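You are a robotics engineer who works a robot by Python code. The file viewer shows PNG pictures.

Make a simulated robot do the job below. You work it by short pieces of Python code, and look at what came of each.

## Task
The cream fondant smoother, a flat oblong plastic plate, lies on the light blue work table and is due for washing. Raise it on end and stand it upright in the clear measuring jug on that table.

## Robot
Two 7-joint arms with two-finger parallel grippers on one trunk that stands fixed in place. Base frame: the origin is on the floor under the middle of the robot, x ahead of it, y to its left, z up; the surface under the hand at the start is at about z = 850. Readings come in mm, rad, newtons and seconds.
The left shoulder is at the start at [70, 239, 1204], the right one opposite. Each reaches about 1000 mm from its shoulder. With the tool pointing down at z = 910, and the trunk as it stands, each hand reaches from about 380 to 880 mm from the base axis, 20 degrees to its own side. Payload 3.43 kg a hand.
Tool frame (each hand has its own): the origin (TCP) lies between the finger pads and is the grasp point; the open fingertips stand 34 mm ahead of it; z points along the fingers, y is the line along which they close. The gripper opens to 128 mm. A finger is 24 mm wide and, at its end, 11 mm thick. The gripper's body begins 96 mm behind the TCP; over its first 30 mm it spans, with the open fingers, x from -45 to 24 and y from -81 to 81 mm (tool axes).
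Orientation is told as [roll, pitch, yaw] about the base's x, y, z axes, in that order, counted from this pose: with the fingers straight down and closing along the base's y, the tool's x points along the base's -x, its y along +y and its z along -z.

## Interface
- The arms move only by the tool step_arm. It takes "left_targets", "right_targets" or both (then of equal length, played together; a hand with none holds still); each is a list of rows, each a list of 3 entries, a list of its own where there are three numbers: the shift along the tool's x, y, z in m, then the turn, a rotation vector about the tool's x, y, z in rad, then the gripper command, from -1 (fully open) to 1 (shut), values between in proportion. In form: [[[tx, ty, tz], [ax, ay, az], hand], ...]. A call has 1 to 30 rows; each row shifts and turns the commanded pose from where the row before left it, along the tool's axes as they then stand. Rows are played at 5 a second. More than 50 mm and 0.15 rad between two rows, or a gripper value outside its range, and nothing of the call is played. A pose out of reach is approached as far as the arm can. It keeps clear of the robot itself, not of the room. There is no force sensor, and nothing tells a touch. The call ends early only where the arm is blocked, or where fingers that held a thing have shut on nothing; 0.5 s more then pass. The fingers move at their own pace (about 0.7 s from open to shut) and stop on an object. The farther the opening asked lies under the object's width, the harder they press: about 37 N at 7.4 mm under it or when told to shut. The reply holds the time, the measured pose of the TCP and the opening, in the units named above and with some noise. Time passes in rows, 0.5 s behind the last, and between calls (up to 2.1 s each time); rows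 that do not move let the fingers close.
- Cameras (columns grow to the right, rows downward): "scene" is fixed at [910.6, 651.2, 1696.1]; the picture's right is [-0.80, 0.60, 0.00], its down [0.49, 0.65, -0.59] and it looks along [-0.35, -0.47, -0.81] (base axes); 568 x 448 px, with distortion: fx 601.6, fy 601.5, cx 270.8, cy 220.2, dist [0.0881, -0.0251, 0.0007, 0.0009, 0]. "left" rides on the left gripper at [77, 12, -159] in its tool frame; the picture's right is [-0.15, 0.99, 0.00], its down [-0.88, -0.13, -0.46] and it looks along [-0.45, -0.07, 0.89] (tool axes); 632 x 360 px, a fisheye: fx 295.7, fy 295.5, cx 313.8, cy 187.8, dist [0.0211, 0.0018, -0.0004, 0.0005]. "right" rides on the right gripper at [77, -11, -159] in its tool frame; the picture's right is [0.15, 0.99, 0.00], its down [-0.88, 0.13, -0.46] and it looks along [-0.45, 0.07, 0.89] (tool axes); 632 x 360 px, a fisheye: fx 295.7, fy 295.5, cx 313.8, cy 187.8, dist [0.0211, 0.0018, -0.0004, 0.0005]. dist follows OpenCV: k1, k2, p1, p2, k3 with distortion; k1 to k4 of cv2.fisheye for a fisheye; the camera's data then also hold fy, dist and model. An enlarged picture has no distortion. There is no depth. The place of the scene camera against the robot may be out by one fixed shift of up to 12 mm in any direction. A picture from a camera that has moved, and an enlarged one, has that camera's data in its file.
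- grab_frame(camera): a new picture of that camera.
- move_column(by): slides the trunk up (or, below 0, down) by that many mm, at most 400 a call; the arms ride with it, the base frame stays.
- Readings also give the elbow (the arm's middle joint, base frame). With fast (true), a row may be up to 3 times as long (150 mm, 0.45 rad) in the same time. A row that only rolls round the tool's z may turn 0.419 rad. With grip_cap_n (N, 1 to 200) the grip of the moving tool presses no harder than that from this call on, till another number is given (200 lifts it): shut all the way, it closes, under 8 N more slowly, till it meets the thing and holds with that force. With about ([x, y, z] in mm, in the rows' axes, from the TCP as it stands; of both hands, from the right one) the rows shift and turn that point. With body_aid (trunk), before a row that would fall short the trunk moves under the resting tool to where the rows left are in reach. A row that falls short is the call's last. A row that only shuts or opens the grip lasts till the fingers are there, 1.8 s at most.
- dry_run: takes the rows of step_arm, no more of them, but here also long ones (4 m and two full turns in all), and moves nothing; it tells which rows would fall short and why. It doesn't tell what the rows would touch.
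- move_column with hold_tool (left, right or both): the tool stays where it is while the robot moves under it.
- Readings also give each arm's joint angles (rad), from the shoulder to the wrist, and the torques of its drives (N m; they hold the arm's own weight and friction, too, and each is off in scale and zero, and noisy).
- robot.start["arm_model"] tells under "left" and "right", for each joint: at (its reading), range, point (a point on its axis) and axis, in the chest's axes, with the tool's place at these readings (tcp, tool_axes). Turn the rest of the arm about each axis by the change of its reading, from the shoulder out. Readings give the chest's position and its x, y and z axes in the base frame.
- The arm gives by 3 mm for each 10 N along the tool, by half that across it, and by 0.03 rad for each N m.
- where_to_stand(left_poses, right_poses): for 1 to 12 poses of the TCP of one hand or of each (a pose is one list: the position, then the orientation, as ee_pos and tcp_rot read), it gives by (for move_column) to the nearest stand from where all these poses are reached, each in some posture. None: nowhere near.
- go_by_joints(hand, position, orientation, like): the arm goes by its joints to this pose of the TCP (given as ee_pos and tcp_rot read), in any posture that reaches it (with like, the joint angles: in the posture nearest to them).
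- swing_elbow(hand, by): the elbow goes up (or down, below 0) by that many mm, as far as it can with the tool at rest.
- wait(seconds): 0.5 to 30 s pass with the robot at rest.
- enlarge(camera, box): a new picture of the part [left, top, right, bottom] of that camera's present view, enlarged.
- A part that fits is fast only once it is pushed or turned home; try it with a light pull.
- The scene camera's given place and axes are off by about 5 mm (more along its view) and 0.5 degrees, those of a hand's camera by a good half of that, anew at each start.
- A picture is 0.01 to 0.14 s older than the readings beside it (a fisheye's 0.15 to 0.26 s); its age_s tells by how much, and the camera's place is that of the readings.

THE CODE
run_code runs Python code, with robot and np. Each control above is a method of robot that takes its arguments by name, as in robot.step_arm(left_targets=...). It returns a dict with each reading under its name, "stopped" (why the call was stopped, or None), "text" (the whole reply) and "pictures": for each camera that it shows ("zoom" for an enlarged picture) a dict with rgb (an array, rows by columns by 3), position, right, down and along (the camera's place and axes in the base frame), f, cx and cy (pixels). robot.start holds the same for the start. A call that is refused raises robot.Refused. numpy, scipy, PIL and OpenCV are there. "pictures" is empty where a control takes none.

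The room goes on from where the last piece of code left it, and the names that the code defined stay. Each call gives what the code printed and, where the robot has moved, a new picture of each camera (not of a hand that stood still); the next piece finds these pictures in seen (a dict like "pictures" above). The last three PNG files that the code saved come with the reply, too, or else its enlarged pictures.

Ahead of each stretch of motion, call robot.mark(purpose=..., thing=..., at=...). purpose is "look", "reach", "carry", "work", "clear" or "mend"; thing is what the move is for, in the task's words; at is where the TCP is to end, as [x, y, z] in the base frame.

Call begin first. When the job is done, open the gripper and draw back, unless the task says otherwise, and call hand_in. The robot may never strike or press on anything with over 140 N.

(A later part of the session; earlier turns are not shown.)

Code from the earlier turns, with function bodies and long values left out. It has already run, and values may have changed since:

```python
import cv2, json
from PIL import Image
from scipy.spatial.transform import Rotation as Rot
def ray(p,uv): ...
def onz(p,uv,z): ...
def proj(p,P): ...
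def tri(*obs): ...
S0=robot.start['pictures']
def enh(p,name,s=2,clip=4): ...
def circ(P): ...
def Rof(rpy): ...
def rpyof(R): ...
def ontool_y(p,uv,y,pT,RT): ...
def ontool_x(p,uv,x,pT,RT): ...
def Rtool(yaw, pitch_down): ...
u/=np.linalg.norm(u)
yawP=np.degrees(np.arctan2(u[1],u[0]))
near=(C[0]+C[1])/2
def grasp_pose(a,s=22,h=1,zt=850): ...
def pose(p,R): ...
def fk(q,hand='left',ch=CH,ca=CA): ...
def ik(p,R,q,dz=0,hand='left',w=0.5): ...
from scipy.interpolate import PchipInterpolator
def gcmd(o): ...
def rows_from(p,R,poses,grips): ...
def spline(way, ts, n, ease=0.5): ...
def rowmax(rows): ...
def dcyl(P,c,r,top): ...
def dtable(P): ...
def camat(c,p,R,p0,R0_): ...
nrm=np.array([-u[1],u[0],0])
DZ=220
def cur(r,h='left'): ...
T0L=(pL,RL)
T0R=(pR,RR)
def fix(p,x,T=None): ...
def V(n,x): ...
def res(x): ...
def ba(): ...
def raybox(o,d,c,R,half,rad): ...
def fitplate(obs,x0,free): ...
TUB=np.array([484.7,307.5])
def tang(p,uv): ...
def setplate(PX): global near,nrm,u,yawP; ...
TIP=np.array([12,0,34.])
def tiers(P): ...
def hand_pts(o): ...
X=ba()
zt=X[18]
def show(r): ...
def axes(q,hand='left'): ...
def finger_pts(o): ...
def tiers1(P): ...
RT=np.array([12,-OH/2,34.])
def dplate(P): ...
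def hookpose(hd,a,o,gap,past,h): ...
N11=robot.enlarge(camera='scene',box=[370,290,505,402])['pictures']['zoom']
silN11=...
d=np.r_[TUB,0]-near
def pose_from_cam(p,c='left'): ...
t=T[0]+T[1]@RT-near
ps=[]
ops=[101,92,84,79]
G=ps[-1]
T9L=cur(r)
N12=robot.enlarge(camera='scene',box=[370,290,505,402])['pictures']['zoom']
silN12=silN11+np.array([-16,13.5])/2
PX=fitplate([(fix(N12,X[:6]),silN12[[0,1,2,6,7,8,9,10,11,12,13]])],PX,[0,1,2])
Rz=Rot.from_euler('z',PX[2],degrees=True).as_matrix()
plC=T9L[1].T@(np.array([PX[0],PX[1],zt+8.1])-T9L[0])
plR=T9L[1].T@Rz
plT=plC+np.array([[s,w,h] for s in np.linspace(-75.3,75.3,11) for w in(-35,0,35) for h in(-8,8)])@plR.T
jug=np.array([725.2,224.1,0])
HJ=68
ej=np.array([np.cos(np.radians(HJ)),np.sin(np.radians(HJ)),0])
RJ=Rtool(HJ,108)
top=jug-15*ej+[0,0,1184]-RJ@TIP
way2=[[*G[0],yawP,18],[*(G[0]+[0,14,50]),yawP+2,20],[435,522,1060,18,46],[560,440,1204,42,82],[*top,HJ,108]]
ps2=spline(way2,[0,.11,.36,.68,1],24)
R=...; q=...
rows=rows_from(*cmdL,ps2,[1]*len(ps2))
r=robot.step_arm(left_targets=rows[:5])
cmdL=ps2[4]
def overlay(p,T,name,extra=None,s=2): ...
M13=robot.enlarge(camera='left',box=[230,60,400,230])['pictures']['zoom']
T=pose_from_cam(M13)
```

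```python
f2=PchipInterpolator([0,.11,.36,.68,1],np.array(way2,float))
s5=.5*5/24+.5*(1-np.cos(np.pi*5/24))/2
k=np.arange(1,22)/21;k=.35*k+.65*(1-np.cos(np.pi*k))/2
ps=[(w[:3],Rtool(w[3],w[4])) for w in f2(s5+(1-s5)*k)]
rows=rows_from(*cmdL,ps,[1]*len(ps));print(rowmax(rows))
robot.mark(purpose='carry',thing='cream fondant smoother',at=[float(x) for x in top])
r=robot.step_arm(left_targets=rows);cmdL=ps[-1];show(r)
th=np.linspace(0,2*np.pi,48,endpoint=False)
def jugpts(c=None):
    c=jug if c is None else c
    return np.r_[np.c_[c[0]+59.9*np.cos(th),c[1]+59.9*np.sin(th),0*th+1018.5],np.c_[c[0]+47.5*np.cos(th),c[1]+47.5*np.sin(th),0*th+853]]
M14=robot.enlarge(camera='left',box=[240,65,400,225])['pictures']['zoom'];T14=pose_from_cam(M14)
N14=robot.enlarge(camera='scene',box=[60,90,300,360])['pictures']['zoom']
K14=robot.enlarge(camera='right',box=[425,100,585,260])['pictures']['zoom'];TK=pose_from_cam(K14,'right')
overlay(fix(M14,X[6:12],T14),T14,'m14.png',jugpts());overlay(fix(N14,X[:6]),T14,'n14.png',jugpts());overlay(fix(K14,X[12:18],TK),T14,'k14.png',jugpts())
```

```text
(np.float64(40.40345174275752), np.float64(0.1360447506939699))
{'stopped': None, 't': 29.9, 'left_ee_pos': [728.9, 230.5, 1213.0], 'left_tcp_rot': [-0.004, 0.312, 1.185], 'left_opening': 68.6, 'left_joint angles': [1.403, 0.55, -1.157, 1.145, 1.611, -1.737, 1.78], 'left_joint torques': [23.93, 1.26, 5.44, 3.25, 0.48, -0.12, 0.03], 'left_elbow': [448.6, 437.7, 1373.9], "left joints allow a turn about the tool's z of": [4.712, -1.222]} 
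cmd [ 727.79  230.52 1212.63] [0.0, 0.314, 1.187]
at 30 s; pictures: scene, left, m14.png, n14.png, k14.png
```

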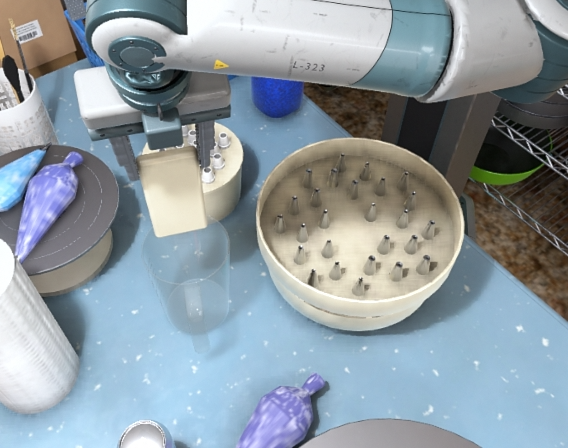

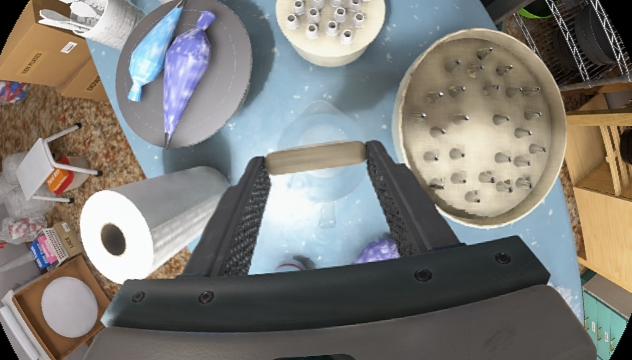

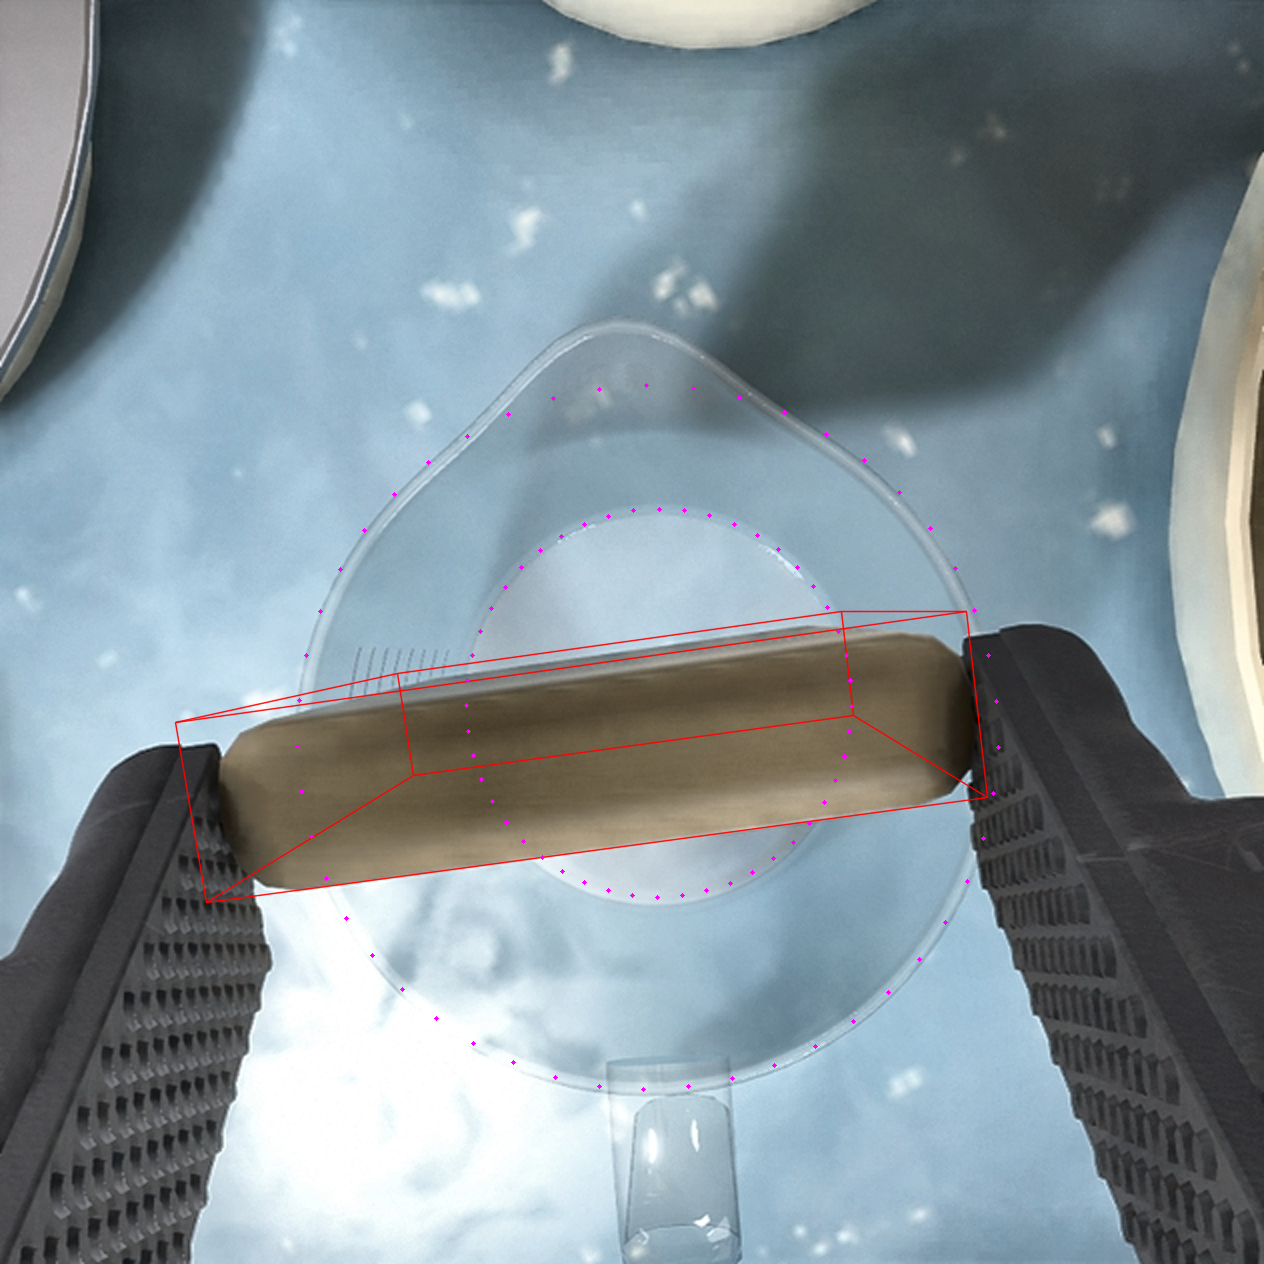

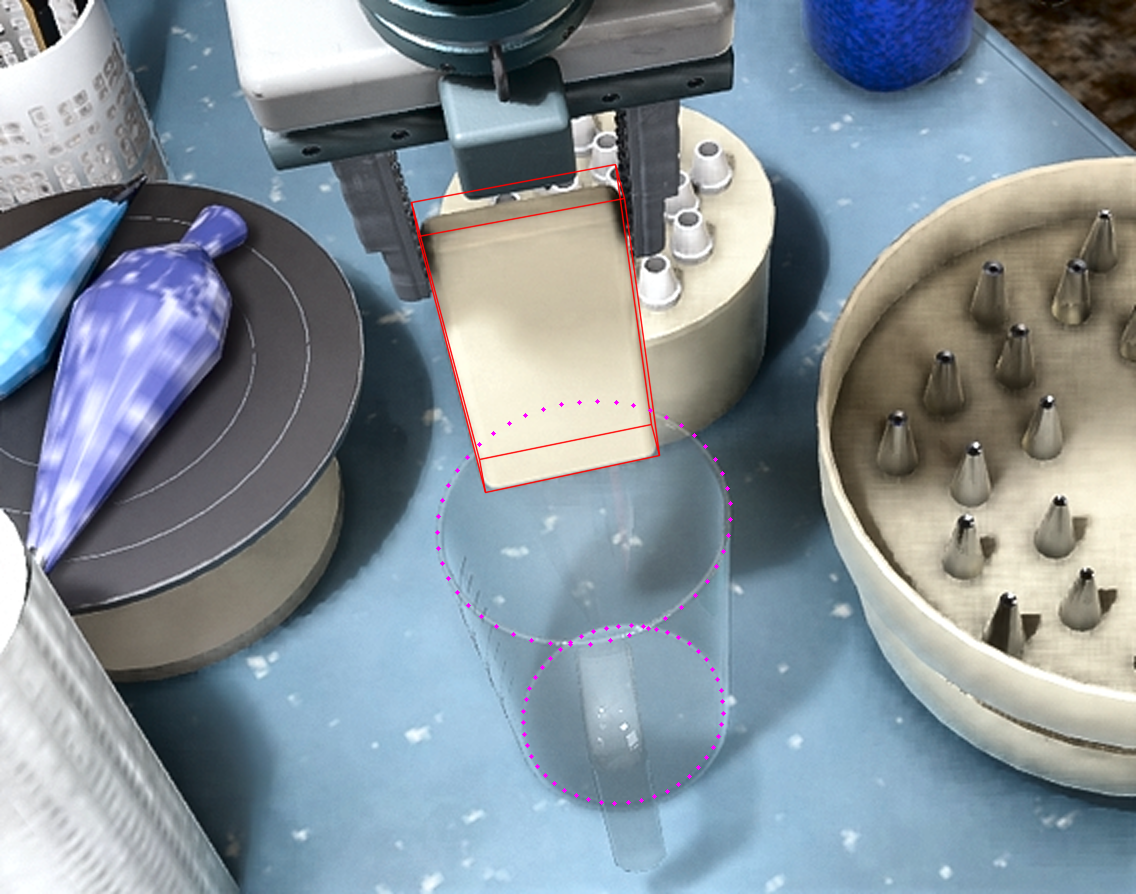

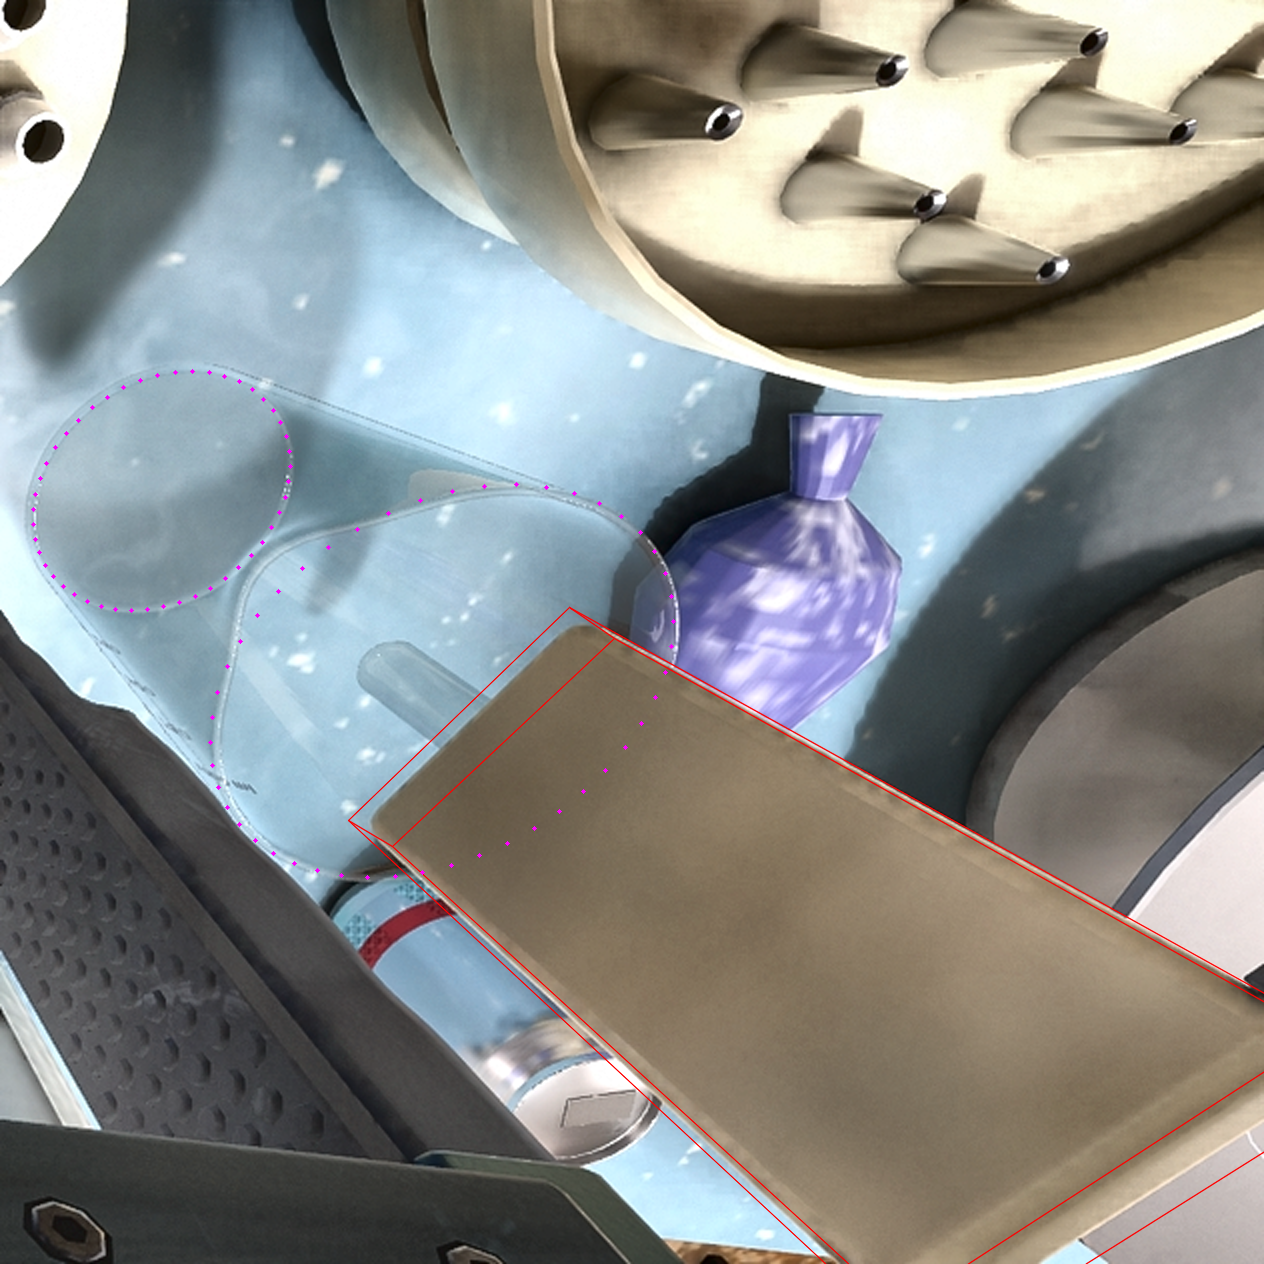

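```python
jug=jug+0.6*ej;lj=np.array([-ej[1],ej[0],0])
def report(T,o=68.6):
    c=T[0]+T[1]@plC;ax=(T[1]@plR)[:,0];bt=c+ax*75.3
    F=T[0]+finger_pts(o)@T[1].T;F=F[F[:,2]<F[:,2].min()+35]
    print('bottom e,l,z',(bt-jug)@ej,(bt-jug)@lj,bt[2],'tilt',np.degrees([ax@ej,ax@lj]),'finger r max',np.linalg.norm(F[:,:2]-jug[:2],axis=1).max(),'tip z',F[:,2].min())
    return bt
bt=report(T14);report(cmdL)
endp=top+0.6*ej;endp[2]=top[2]-(report(cmdL)[2]-853)
midp=endp+[0,0,40]
ps=spline([[*top,HJ,108],[*midp,HJ,108]],[0,1],8,ease=.7)
robot.mark(purpose='carry',thing='cream fondant smoother',at=[float(x) for x in endp])
r=robot.step_arm(left_targets=rows_from(*cmdL,ps,[1]*len(ps)));cmdL=ps[-1];show(r)
M15=robot.enlarge(camera='left',box=[210,40,430,260])['pictures']['zoom'];T15=pose_from_cam(M15);print(T15[0]);report(T15)
N15=robot.enlarge(camera='scene',box=[110,190,280,360])['pictures']['zoom']
overlay(fix(M15,X[6:12],T15),T15,'m15.png',jugpts());overlay(fix(N15,X[:6]),T15,'n15.png',jugpts())
```

```text
bottom e,l,z -10.850720530371458 -1.1442977791003734 1047.250596320968 tilt [-0.1  -0.11] finger r max 48.547800610391114 tip z 1177.1384337938255
bottom e,l,z -10.021304300241507 -0.5043841313783692 1046.5163816063468 tilt [-0.14  0.13] finger r max 48.8754675938959 tip z 1176.583592135001
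bottom e,l,z -10.021304300241507 -0.5043841313783692 1046.5163816063468 tilt [-0.14  0.13] finger r max 48.8754675938959 tip z 1176.583592135001
{'stopped': None, 't': 32.0, 'left_ee_pos': [730.6, 230.0, 1061.8], 'left_tcp_rot': [-0.005, 0.314, 1.184], 'left_opening': 68.6, 'left_joint angles': [1.21, 0.52, -1.197, 1.063, 1.518, -1.538, 1.662], 'left_joint torques': [23.3, 2.58, 5.03, 4.37, 0.42, -0.05, 0.09], 'left_elbow': [434.9, 427.7, 1297.4], "left joints allow a turn about the tool's z of": [4.538, -1.222]} 
cmd [ 728.02  231.07 1059.11] [0.0, 0.314, 1.187]
[ 728.42  229.64 1060.01]
bottom e,l,z -10.977758862461766 -2.1145816497151073 893.9367889747849 tilt [-0.26 -0.13] finger r max 49.497948893512635 tip z 1023.7559617426801
at 32 s; pictures: scene, left, m15.png, n15.png
```

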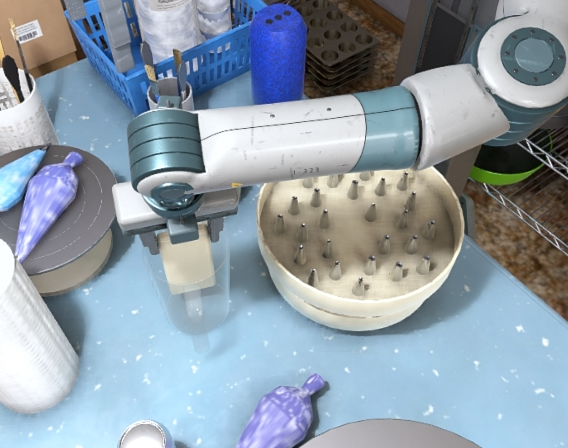

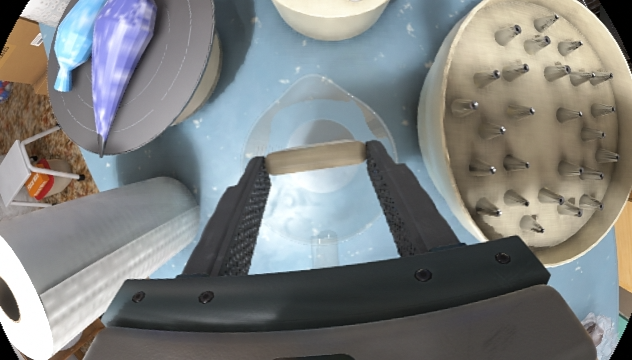

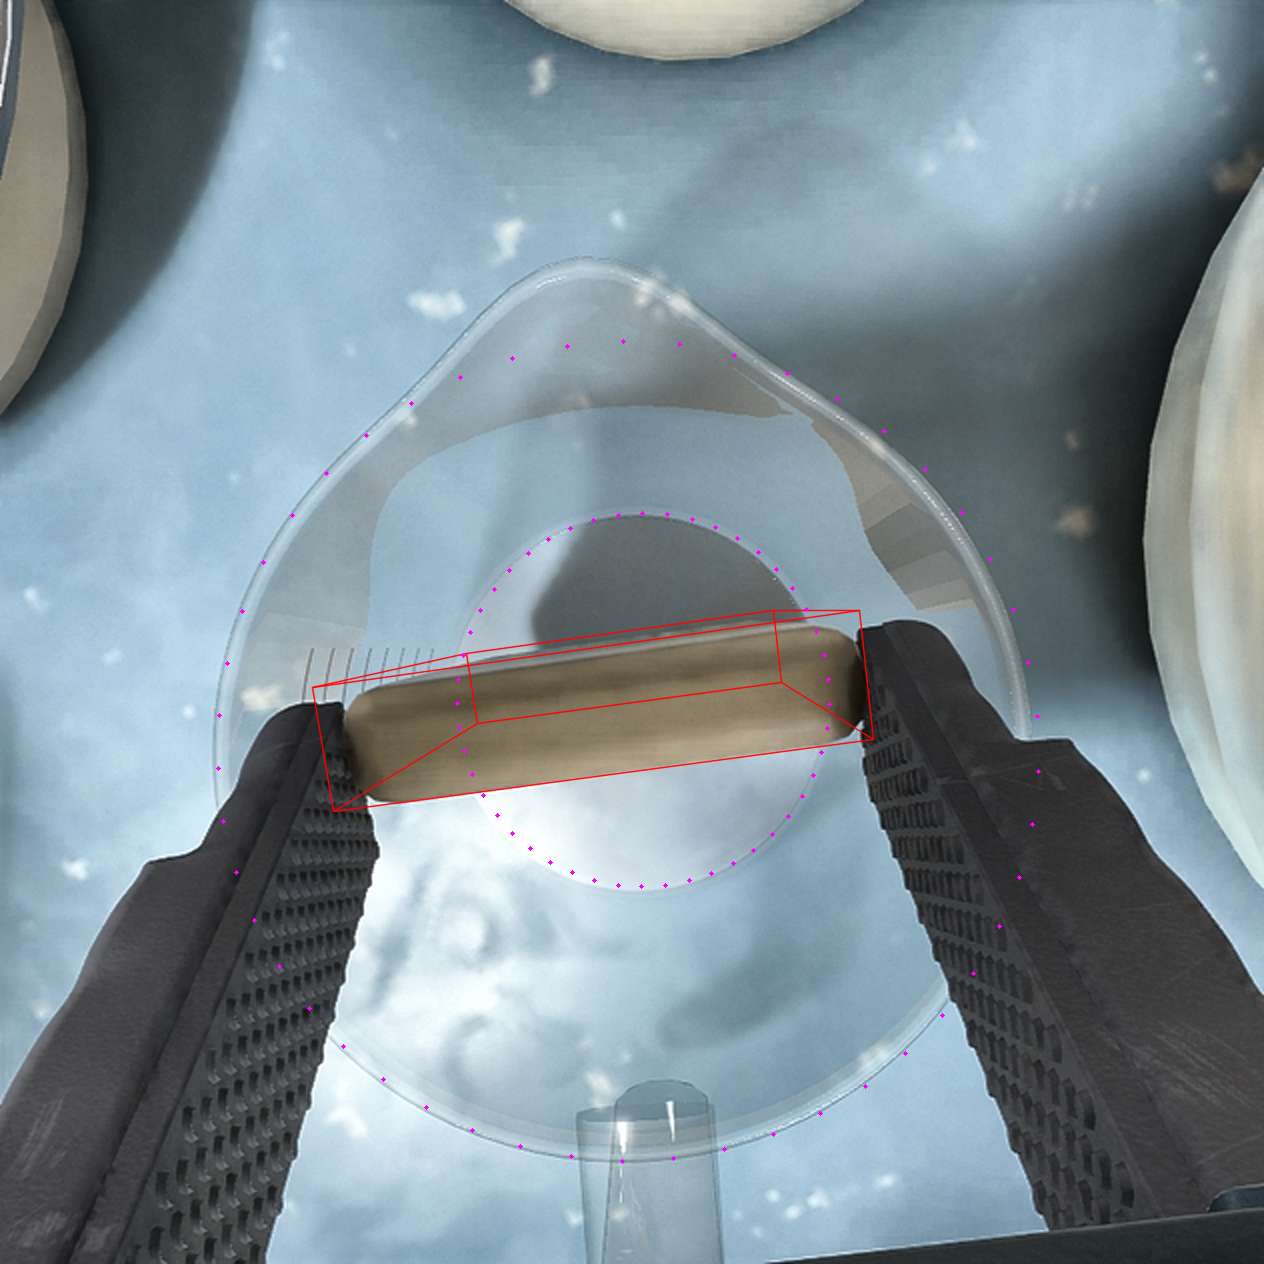

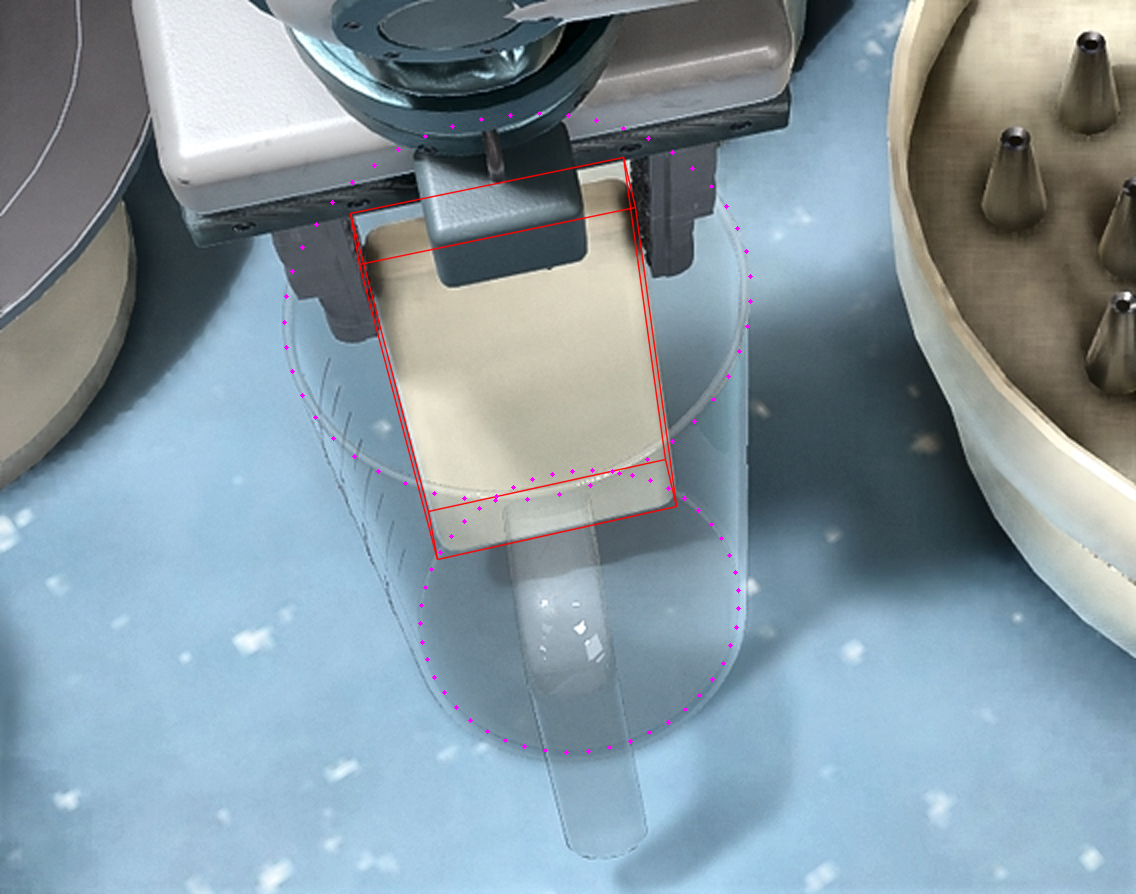

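```python
tq0=np.array(r['left_joint torques'])
endp2=endp+[0,0,-1.8]+0.4*lj
ps=[(midp+(endp2-midp)*s,RJ) for s in(.18,.45,.7,.87,.96,1)]
robot.mark(purpose='carry',thing='cream fondant smoother',at=[float(x) for x in endp2])
r=robot.step_arm(left_targets=rows_from(*cmdL,ps,[1]*len(ps)));cmdL=ps[-1];show(r);print('dtorque',np.array(r['left_joint torques'])-tq0)
N16=robot.enlarge(camera='scene',box=[130,225,260,350])['pictures']['zoom']
K16=robot.enlarge(camera='right',box=[425,110,545,230])['pictures']['zoom'];TK=pose_from_cam(K16,'right')
M16=robot.enlarge(camera='left',box=[210,40,430,260])['pictures']['zoom'];T16=pose_from_cam(M16);print(T16[0]);report(T16)
overlay(fix(M16,X[6:12],T16),T16,'m16.png',jugpts());overlay(fix(N16,X[:6]),T16,'n16.png',jugpts());overlay(fix(K16,X[12:18],TK),T16,'k16.png',jugpts())
```

```text
{'stopped': None, 't': 33.4, 'left_ee_pos': [729.2, 230.6, 1020.8], 'left_tcp_rot': [-0.005, 0.315, 1.186], 'left_opening': 68.6, 'left_joint angles': [1.161, 0.501, -1.197, 1.014, 1.494, -1.491, 1.62], 'left_joint torques': [21.68, 2.58, 4.33, 3.9, 0.27, -0.14, 0.0], 'left_elbow': [434.6, 419.9, 1278.0], "left joints allow a turn about the tool's z of": [4.538, -1.396]} 
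cmd [ 727.65  231.22 1017.31] [0.0, 0.314, 1.187]
dtorque [-1.62  0.   -0.7  -0.47 -0.15 -0.09 -0.09]
[ 725.85  230.17 1021.39]
bottom e,l,z -11.400226932135089 0.7732455733937156 855.3119177141609 tilt [-0.25 -0.01] finger r max 50.05300820761336 tip z 985.2335022769573
at 33 s; pictures: scene, left, m16.png, n16.png, k16.png
```

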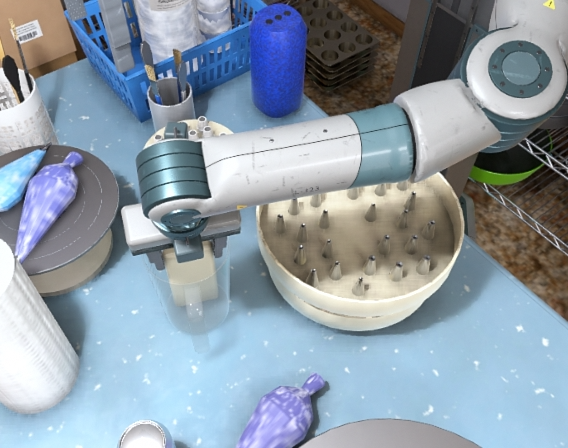

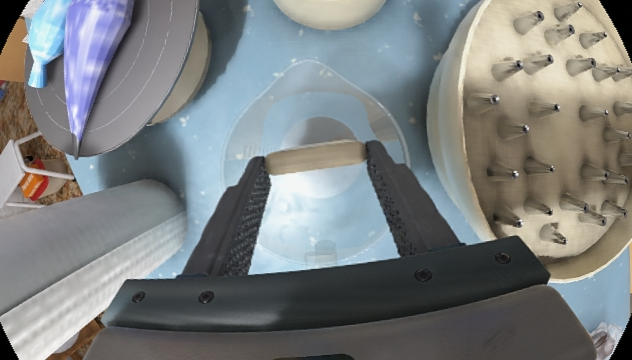

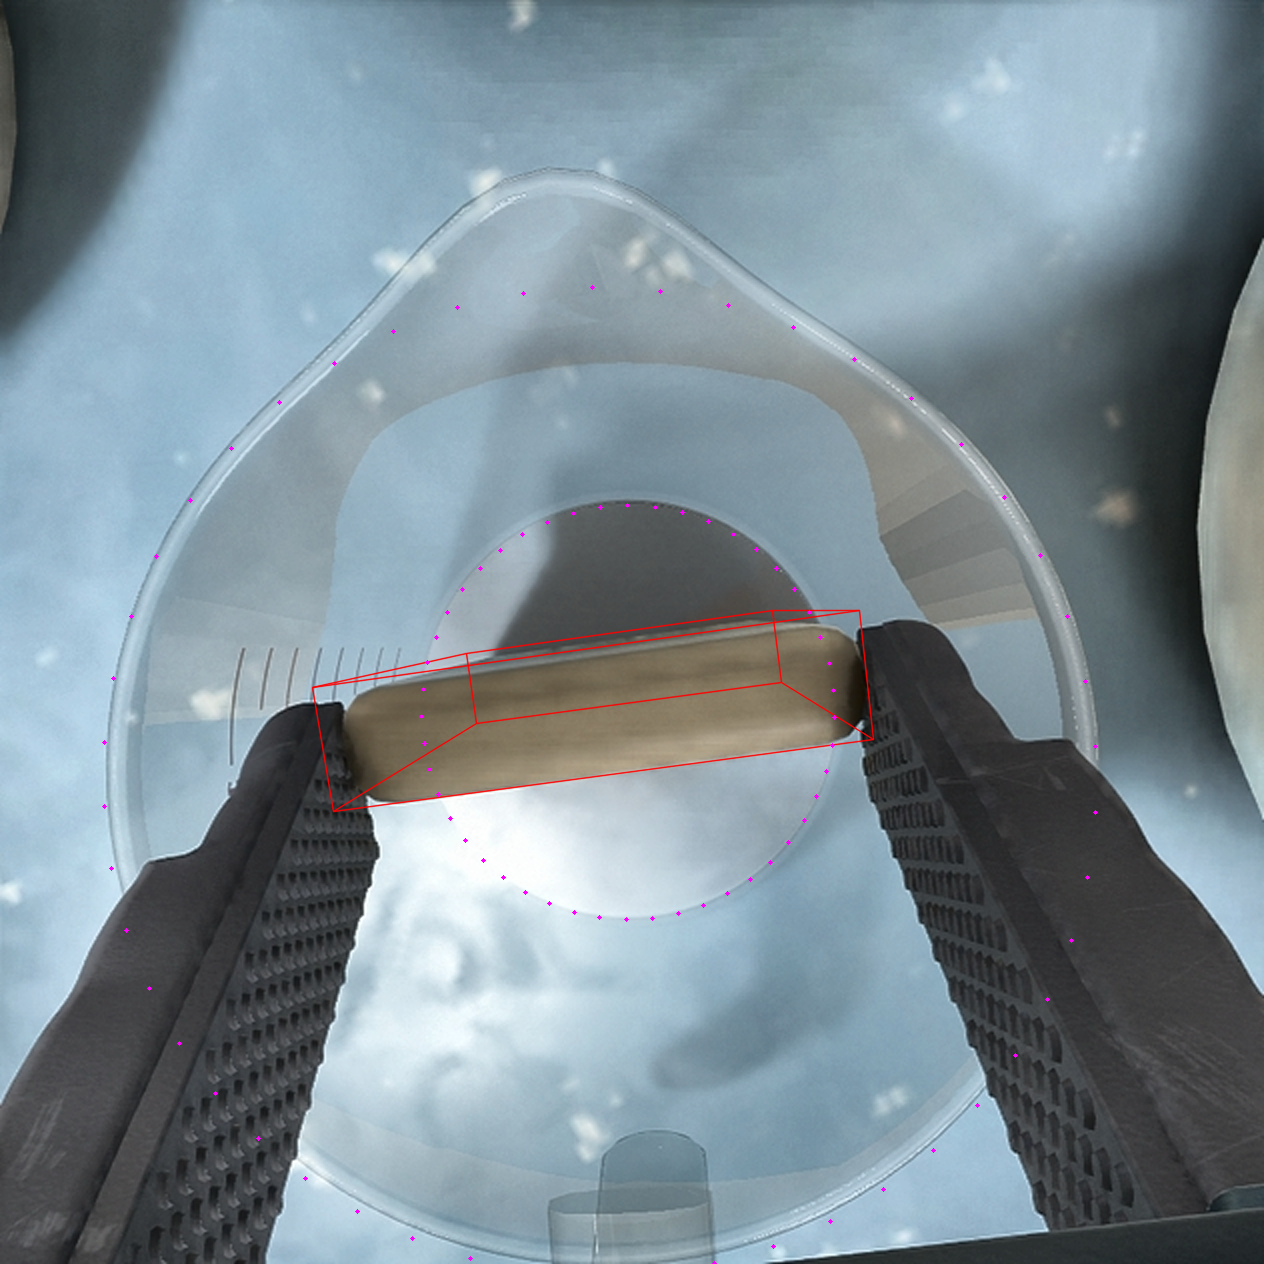

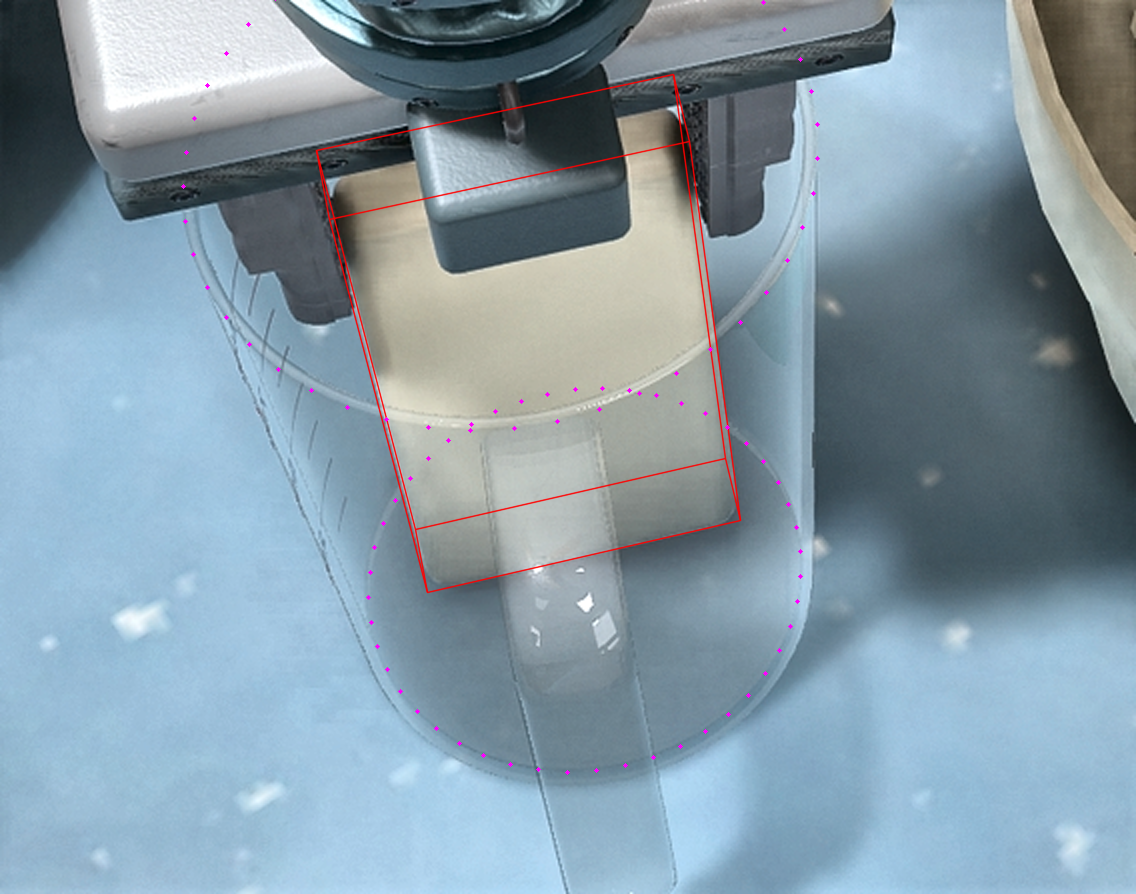

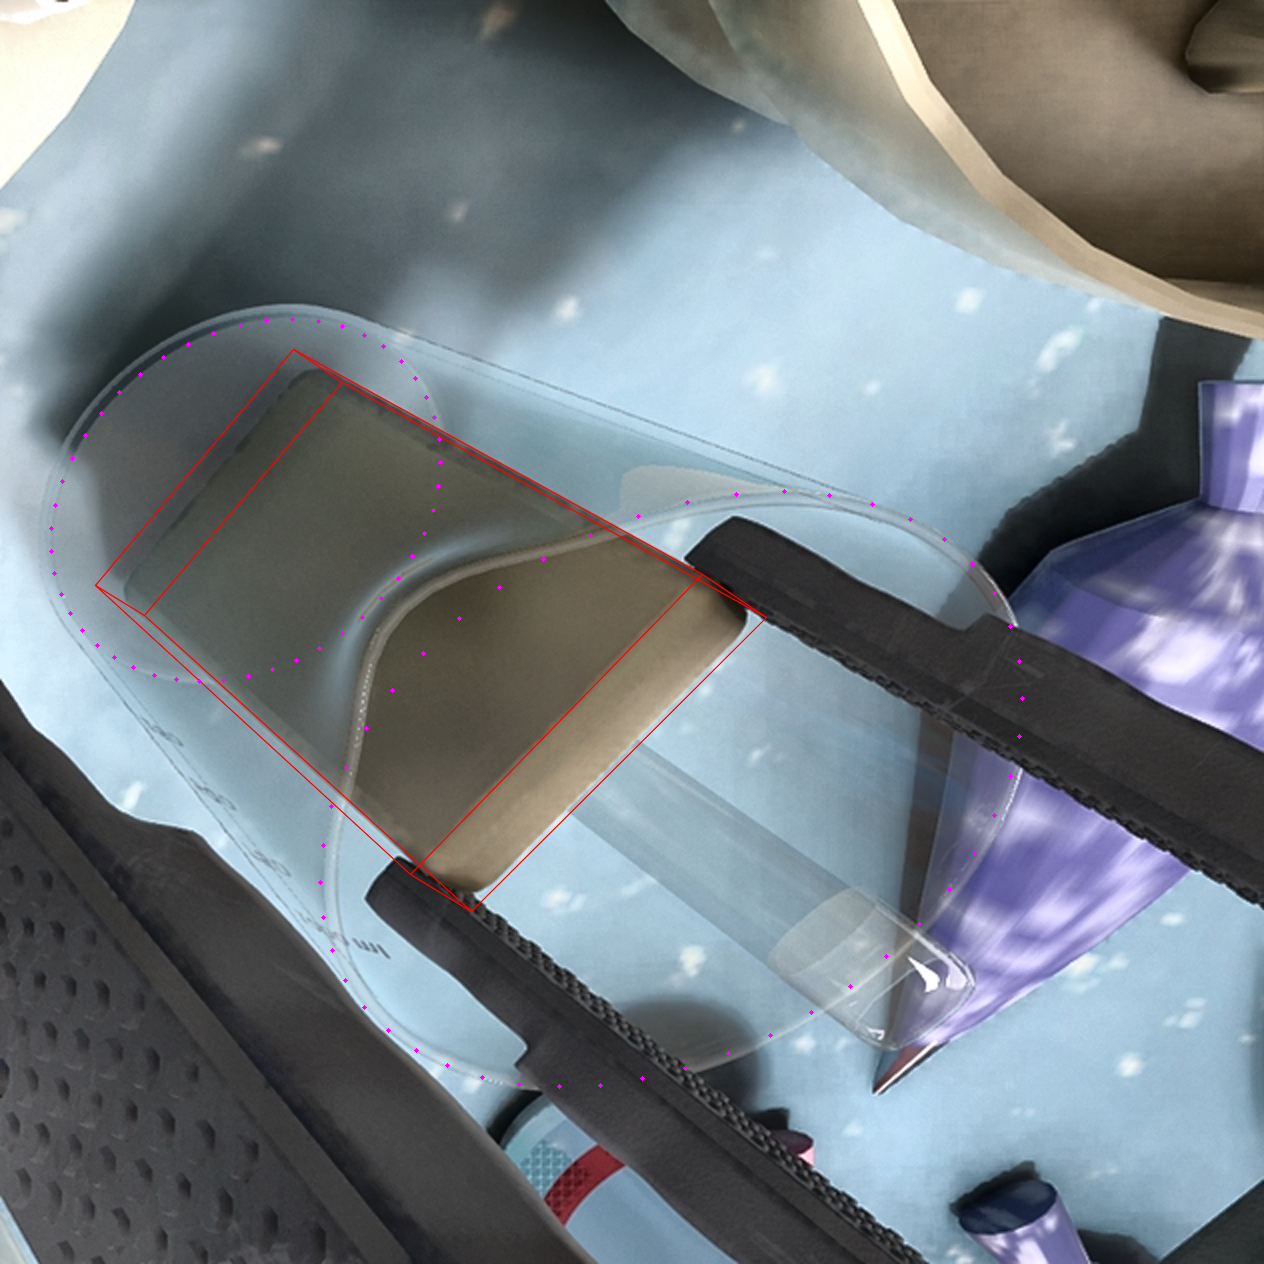

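```python
Ts=[pose_from_cam(robot.grab_frame(camera='left')['pictures']['left'])[0] for _ in range(4)];print(np.array(Ts))
robot.mark(purpose='clear',thing='cream fondant smoother',at=[float(x) for x in endp2+[0,0,130]])
ps=[(endp2+[0,0,1],RJ),(endp2+[0,0,2],RJ),(endp2+[0,0,2.5],RJ)]
r=robot.step_arm(left_targets=rows_from(*cmdL,ps,[gcmd(67),gcmd(72),gcmd(77)]));cmdL=ps[-1];show(r)
M17=robot.enlarge(camera='left',box=[210,40,430,260])['pictures']['zoom'];T17=pose_from_cam(M17);report(T17,77)
K17=robot.enlarge(camera='right',box=[425,110,545,230])['pictures']['zoom']
enh(M17,'m17.png',1,1.5);enh(K17,'k17.png',1,1.5);
```

```text
[[ 725.85  230.17 1021.39]
 [ 725.85  230.17 1021.39]
 [ 725.85  230.17 1021.39]
 [ 725.85  230.17 1021.39]]
{'stopped': None, 't': 34.3, 'left_ee_pos': [729.2, 230.3, 1021.2], 'left_tcp_rot': [-0.002, 0.315, 1.185], 'left_opening': 75.5, 'left_joint angles': [1.162, 0.499, -1.197, 1.011, 1.494, -1.494, 1.618], 'left_joint torques': [23.61, 2.51, 4.98, 4.01, 0.48, -0.19, 0.01], 'left_elbow': [433.1, 419.2, 1281.5], "left joints allow a turn about the tool's z of": [4.538, -1.396]} 
cmd [ 727.65  231.22 1019.81] [0.0, 0.314, 1.187]
bottom e,l,z -11.074402752087916 0.9194876591267096 856.4841558098535 tilt [-0.3  0.1] finger r max 54.02253651943067 tip z 986.4738400514792
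at 34 s; pictures: scene, left, m17.png, k17.png
```

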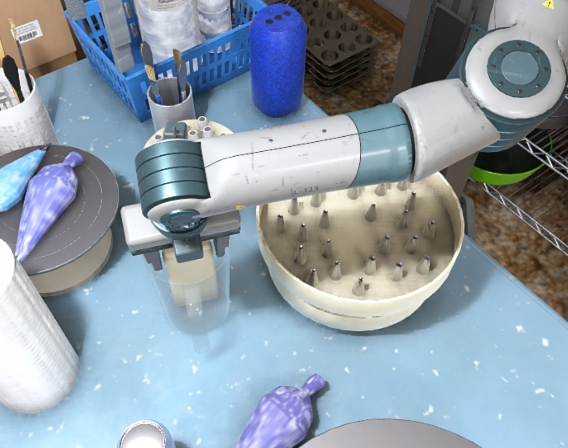

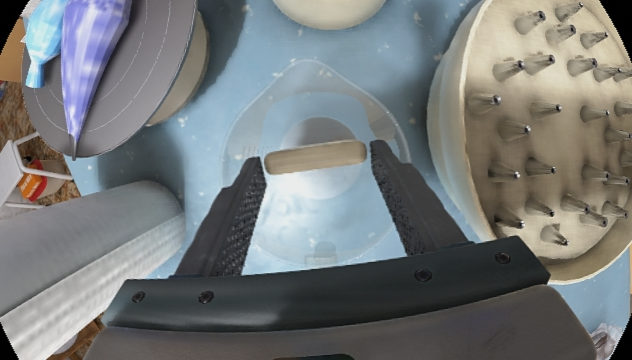

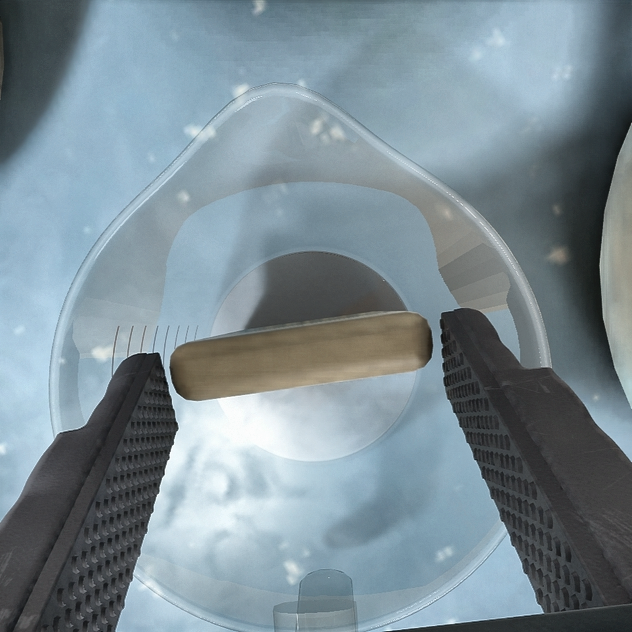

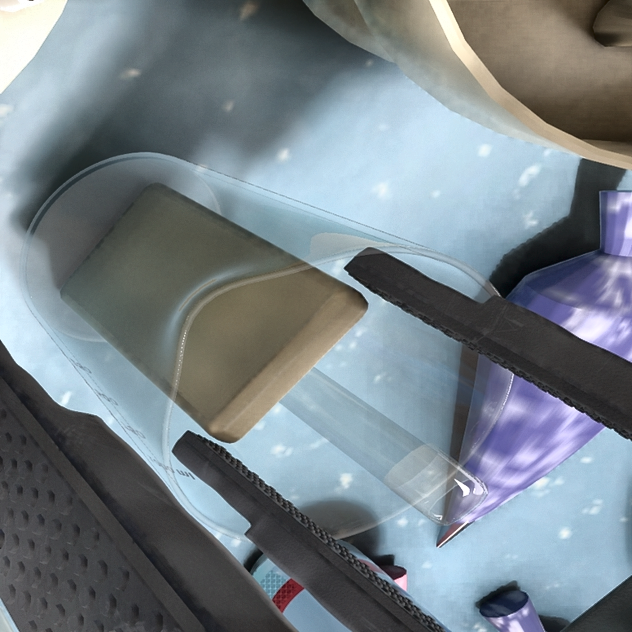

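```python
p0=cmdL[0]
offs=[(0,0,5),(0,0,15),(0,0,30),(0,0,50),(-2,3,74),(-10,12,98),(-25,28,118),(-42,46,132),(-52,56,138)]
ps=[(p0+np.array(o),Rtool(HJ,108-max(0,i-4)*2.5)) for i,o in enumerate(offs)]
gs=[gcmd(77)]*6+[gcmd(95),gcmd(115),-1]
robot.mark(purpose='clear',thing='cream fondant smoother',at=[float(x) for x in ps[-1][0]])
r=robot.step_arm(left_targets=rows_from(*cmdL,ps,gs));cmdL=ps[-1];show(r)
N18=robot.enlarge(camera='scene',box=[110,190,280,380])['pictures']['zoom']
K18=robot.enlarge(camera='right',box=[425,110,545,230])['pictures']['zoom'];TK=pose_from_cam(K18,'right')
overlay(fix(N18,X[:6]),T16,'n18.png',jugpts());overlay(fix(K18,X[12:18],TK),T16,'k18.png',jugpts(),s=1)
Sn=robot.grab_frame(camera='scene')['pictures']['scene']
Image.fromarray(np.hstack([S0['scene']['rgb'],Sn['rgb']])).save('cmp.png')
```

```text
{'stopped': None, 't': 36.7, 'left_ee_pos': [675.1, 288.1, 1159.2], 'left_tcp_rot': [-0.005, 0.142, 1.19], 'left_opening': 128.0, 'left_joint angles': [1.326, 0.737, -1.229, 1.464, 1.504, -1.674, 1.888], 'left_joint torques': [21.21, 3.12, 6.18, 2.39, 0.36, -0.18, 0.02], 'left_elbow': [401.4, 505.4, 1351.8], "left joints allow a turn about the tool's z of": [4.887, -1.047]} 
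cmd [ 675.65  287.22 1157.81] [-0.0, 0.14, 1.187]
at 37 s; pictures: scene, left, n18.png, k18.png, cmp.png
```

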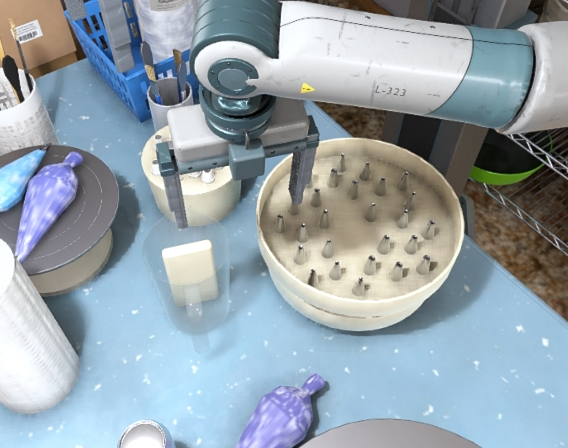

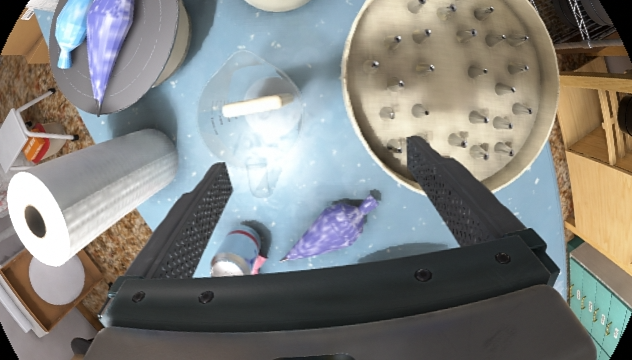

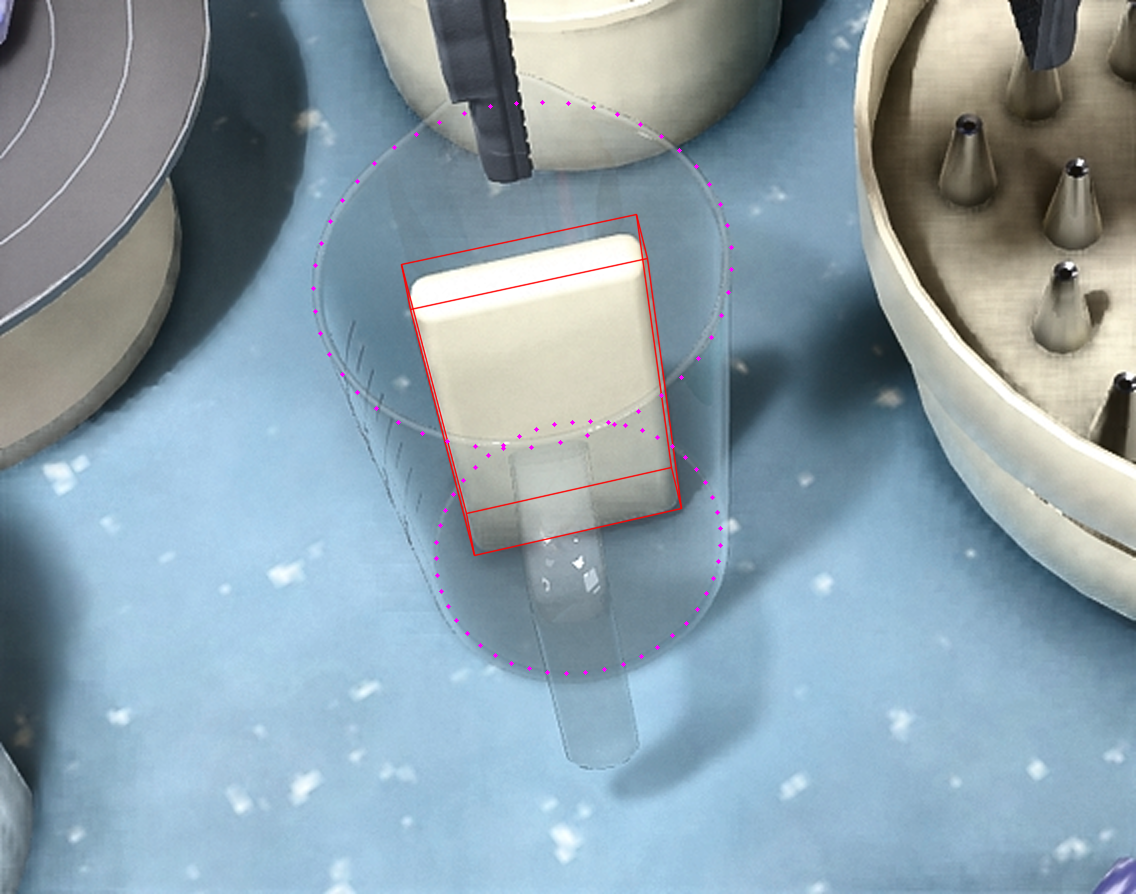

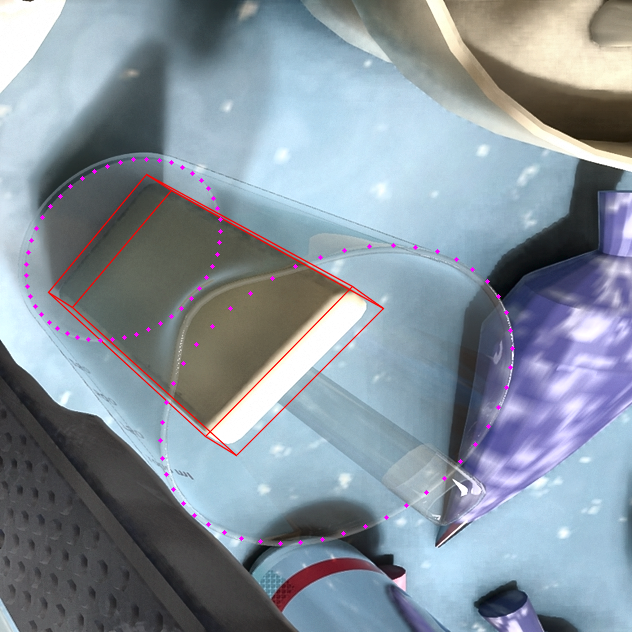

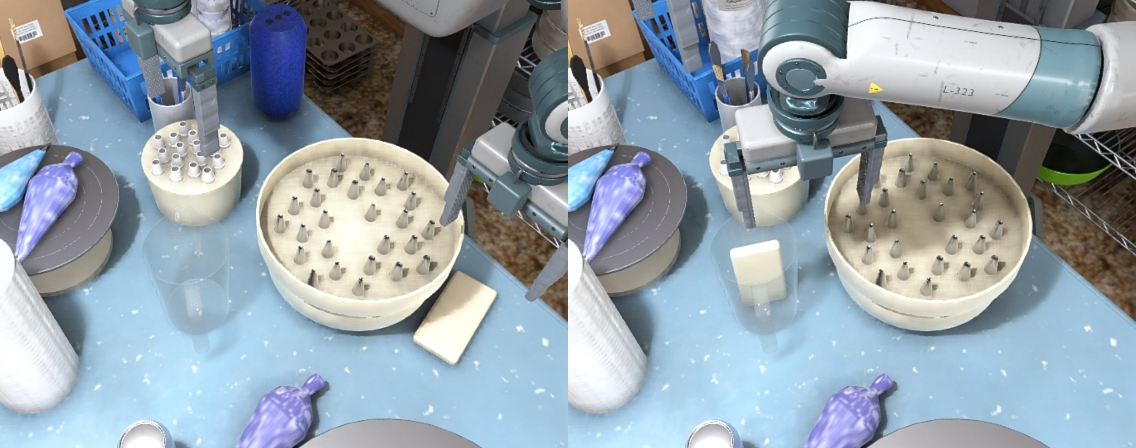

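Request:
hand_in()

```text
Handed in.
```

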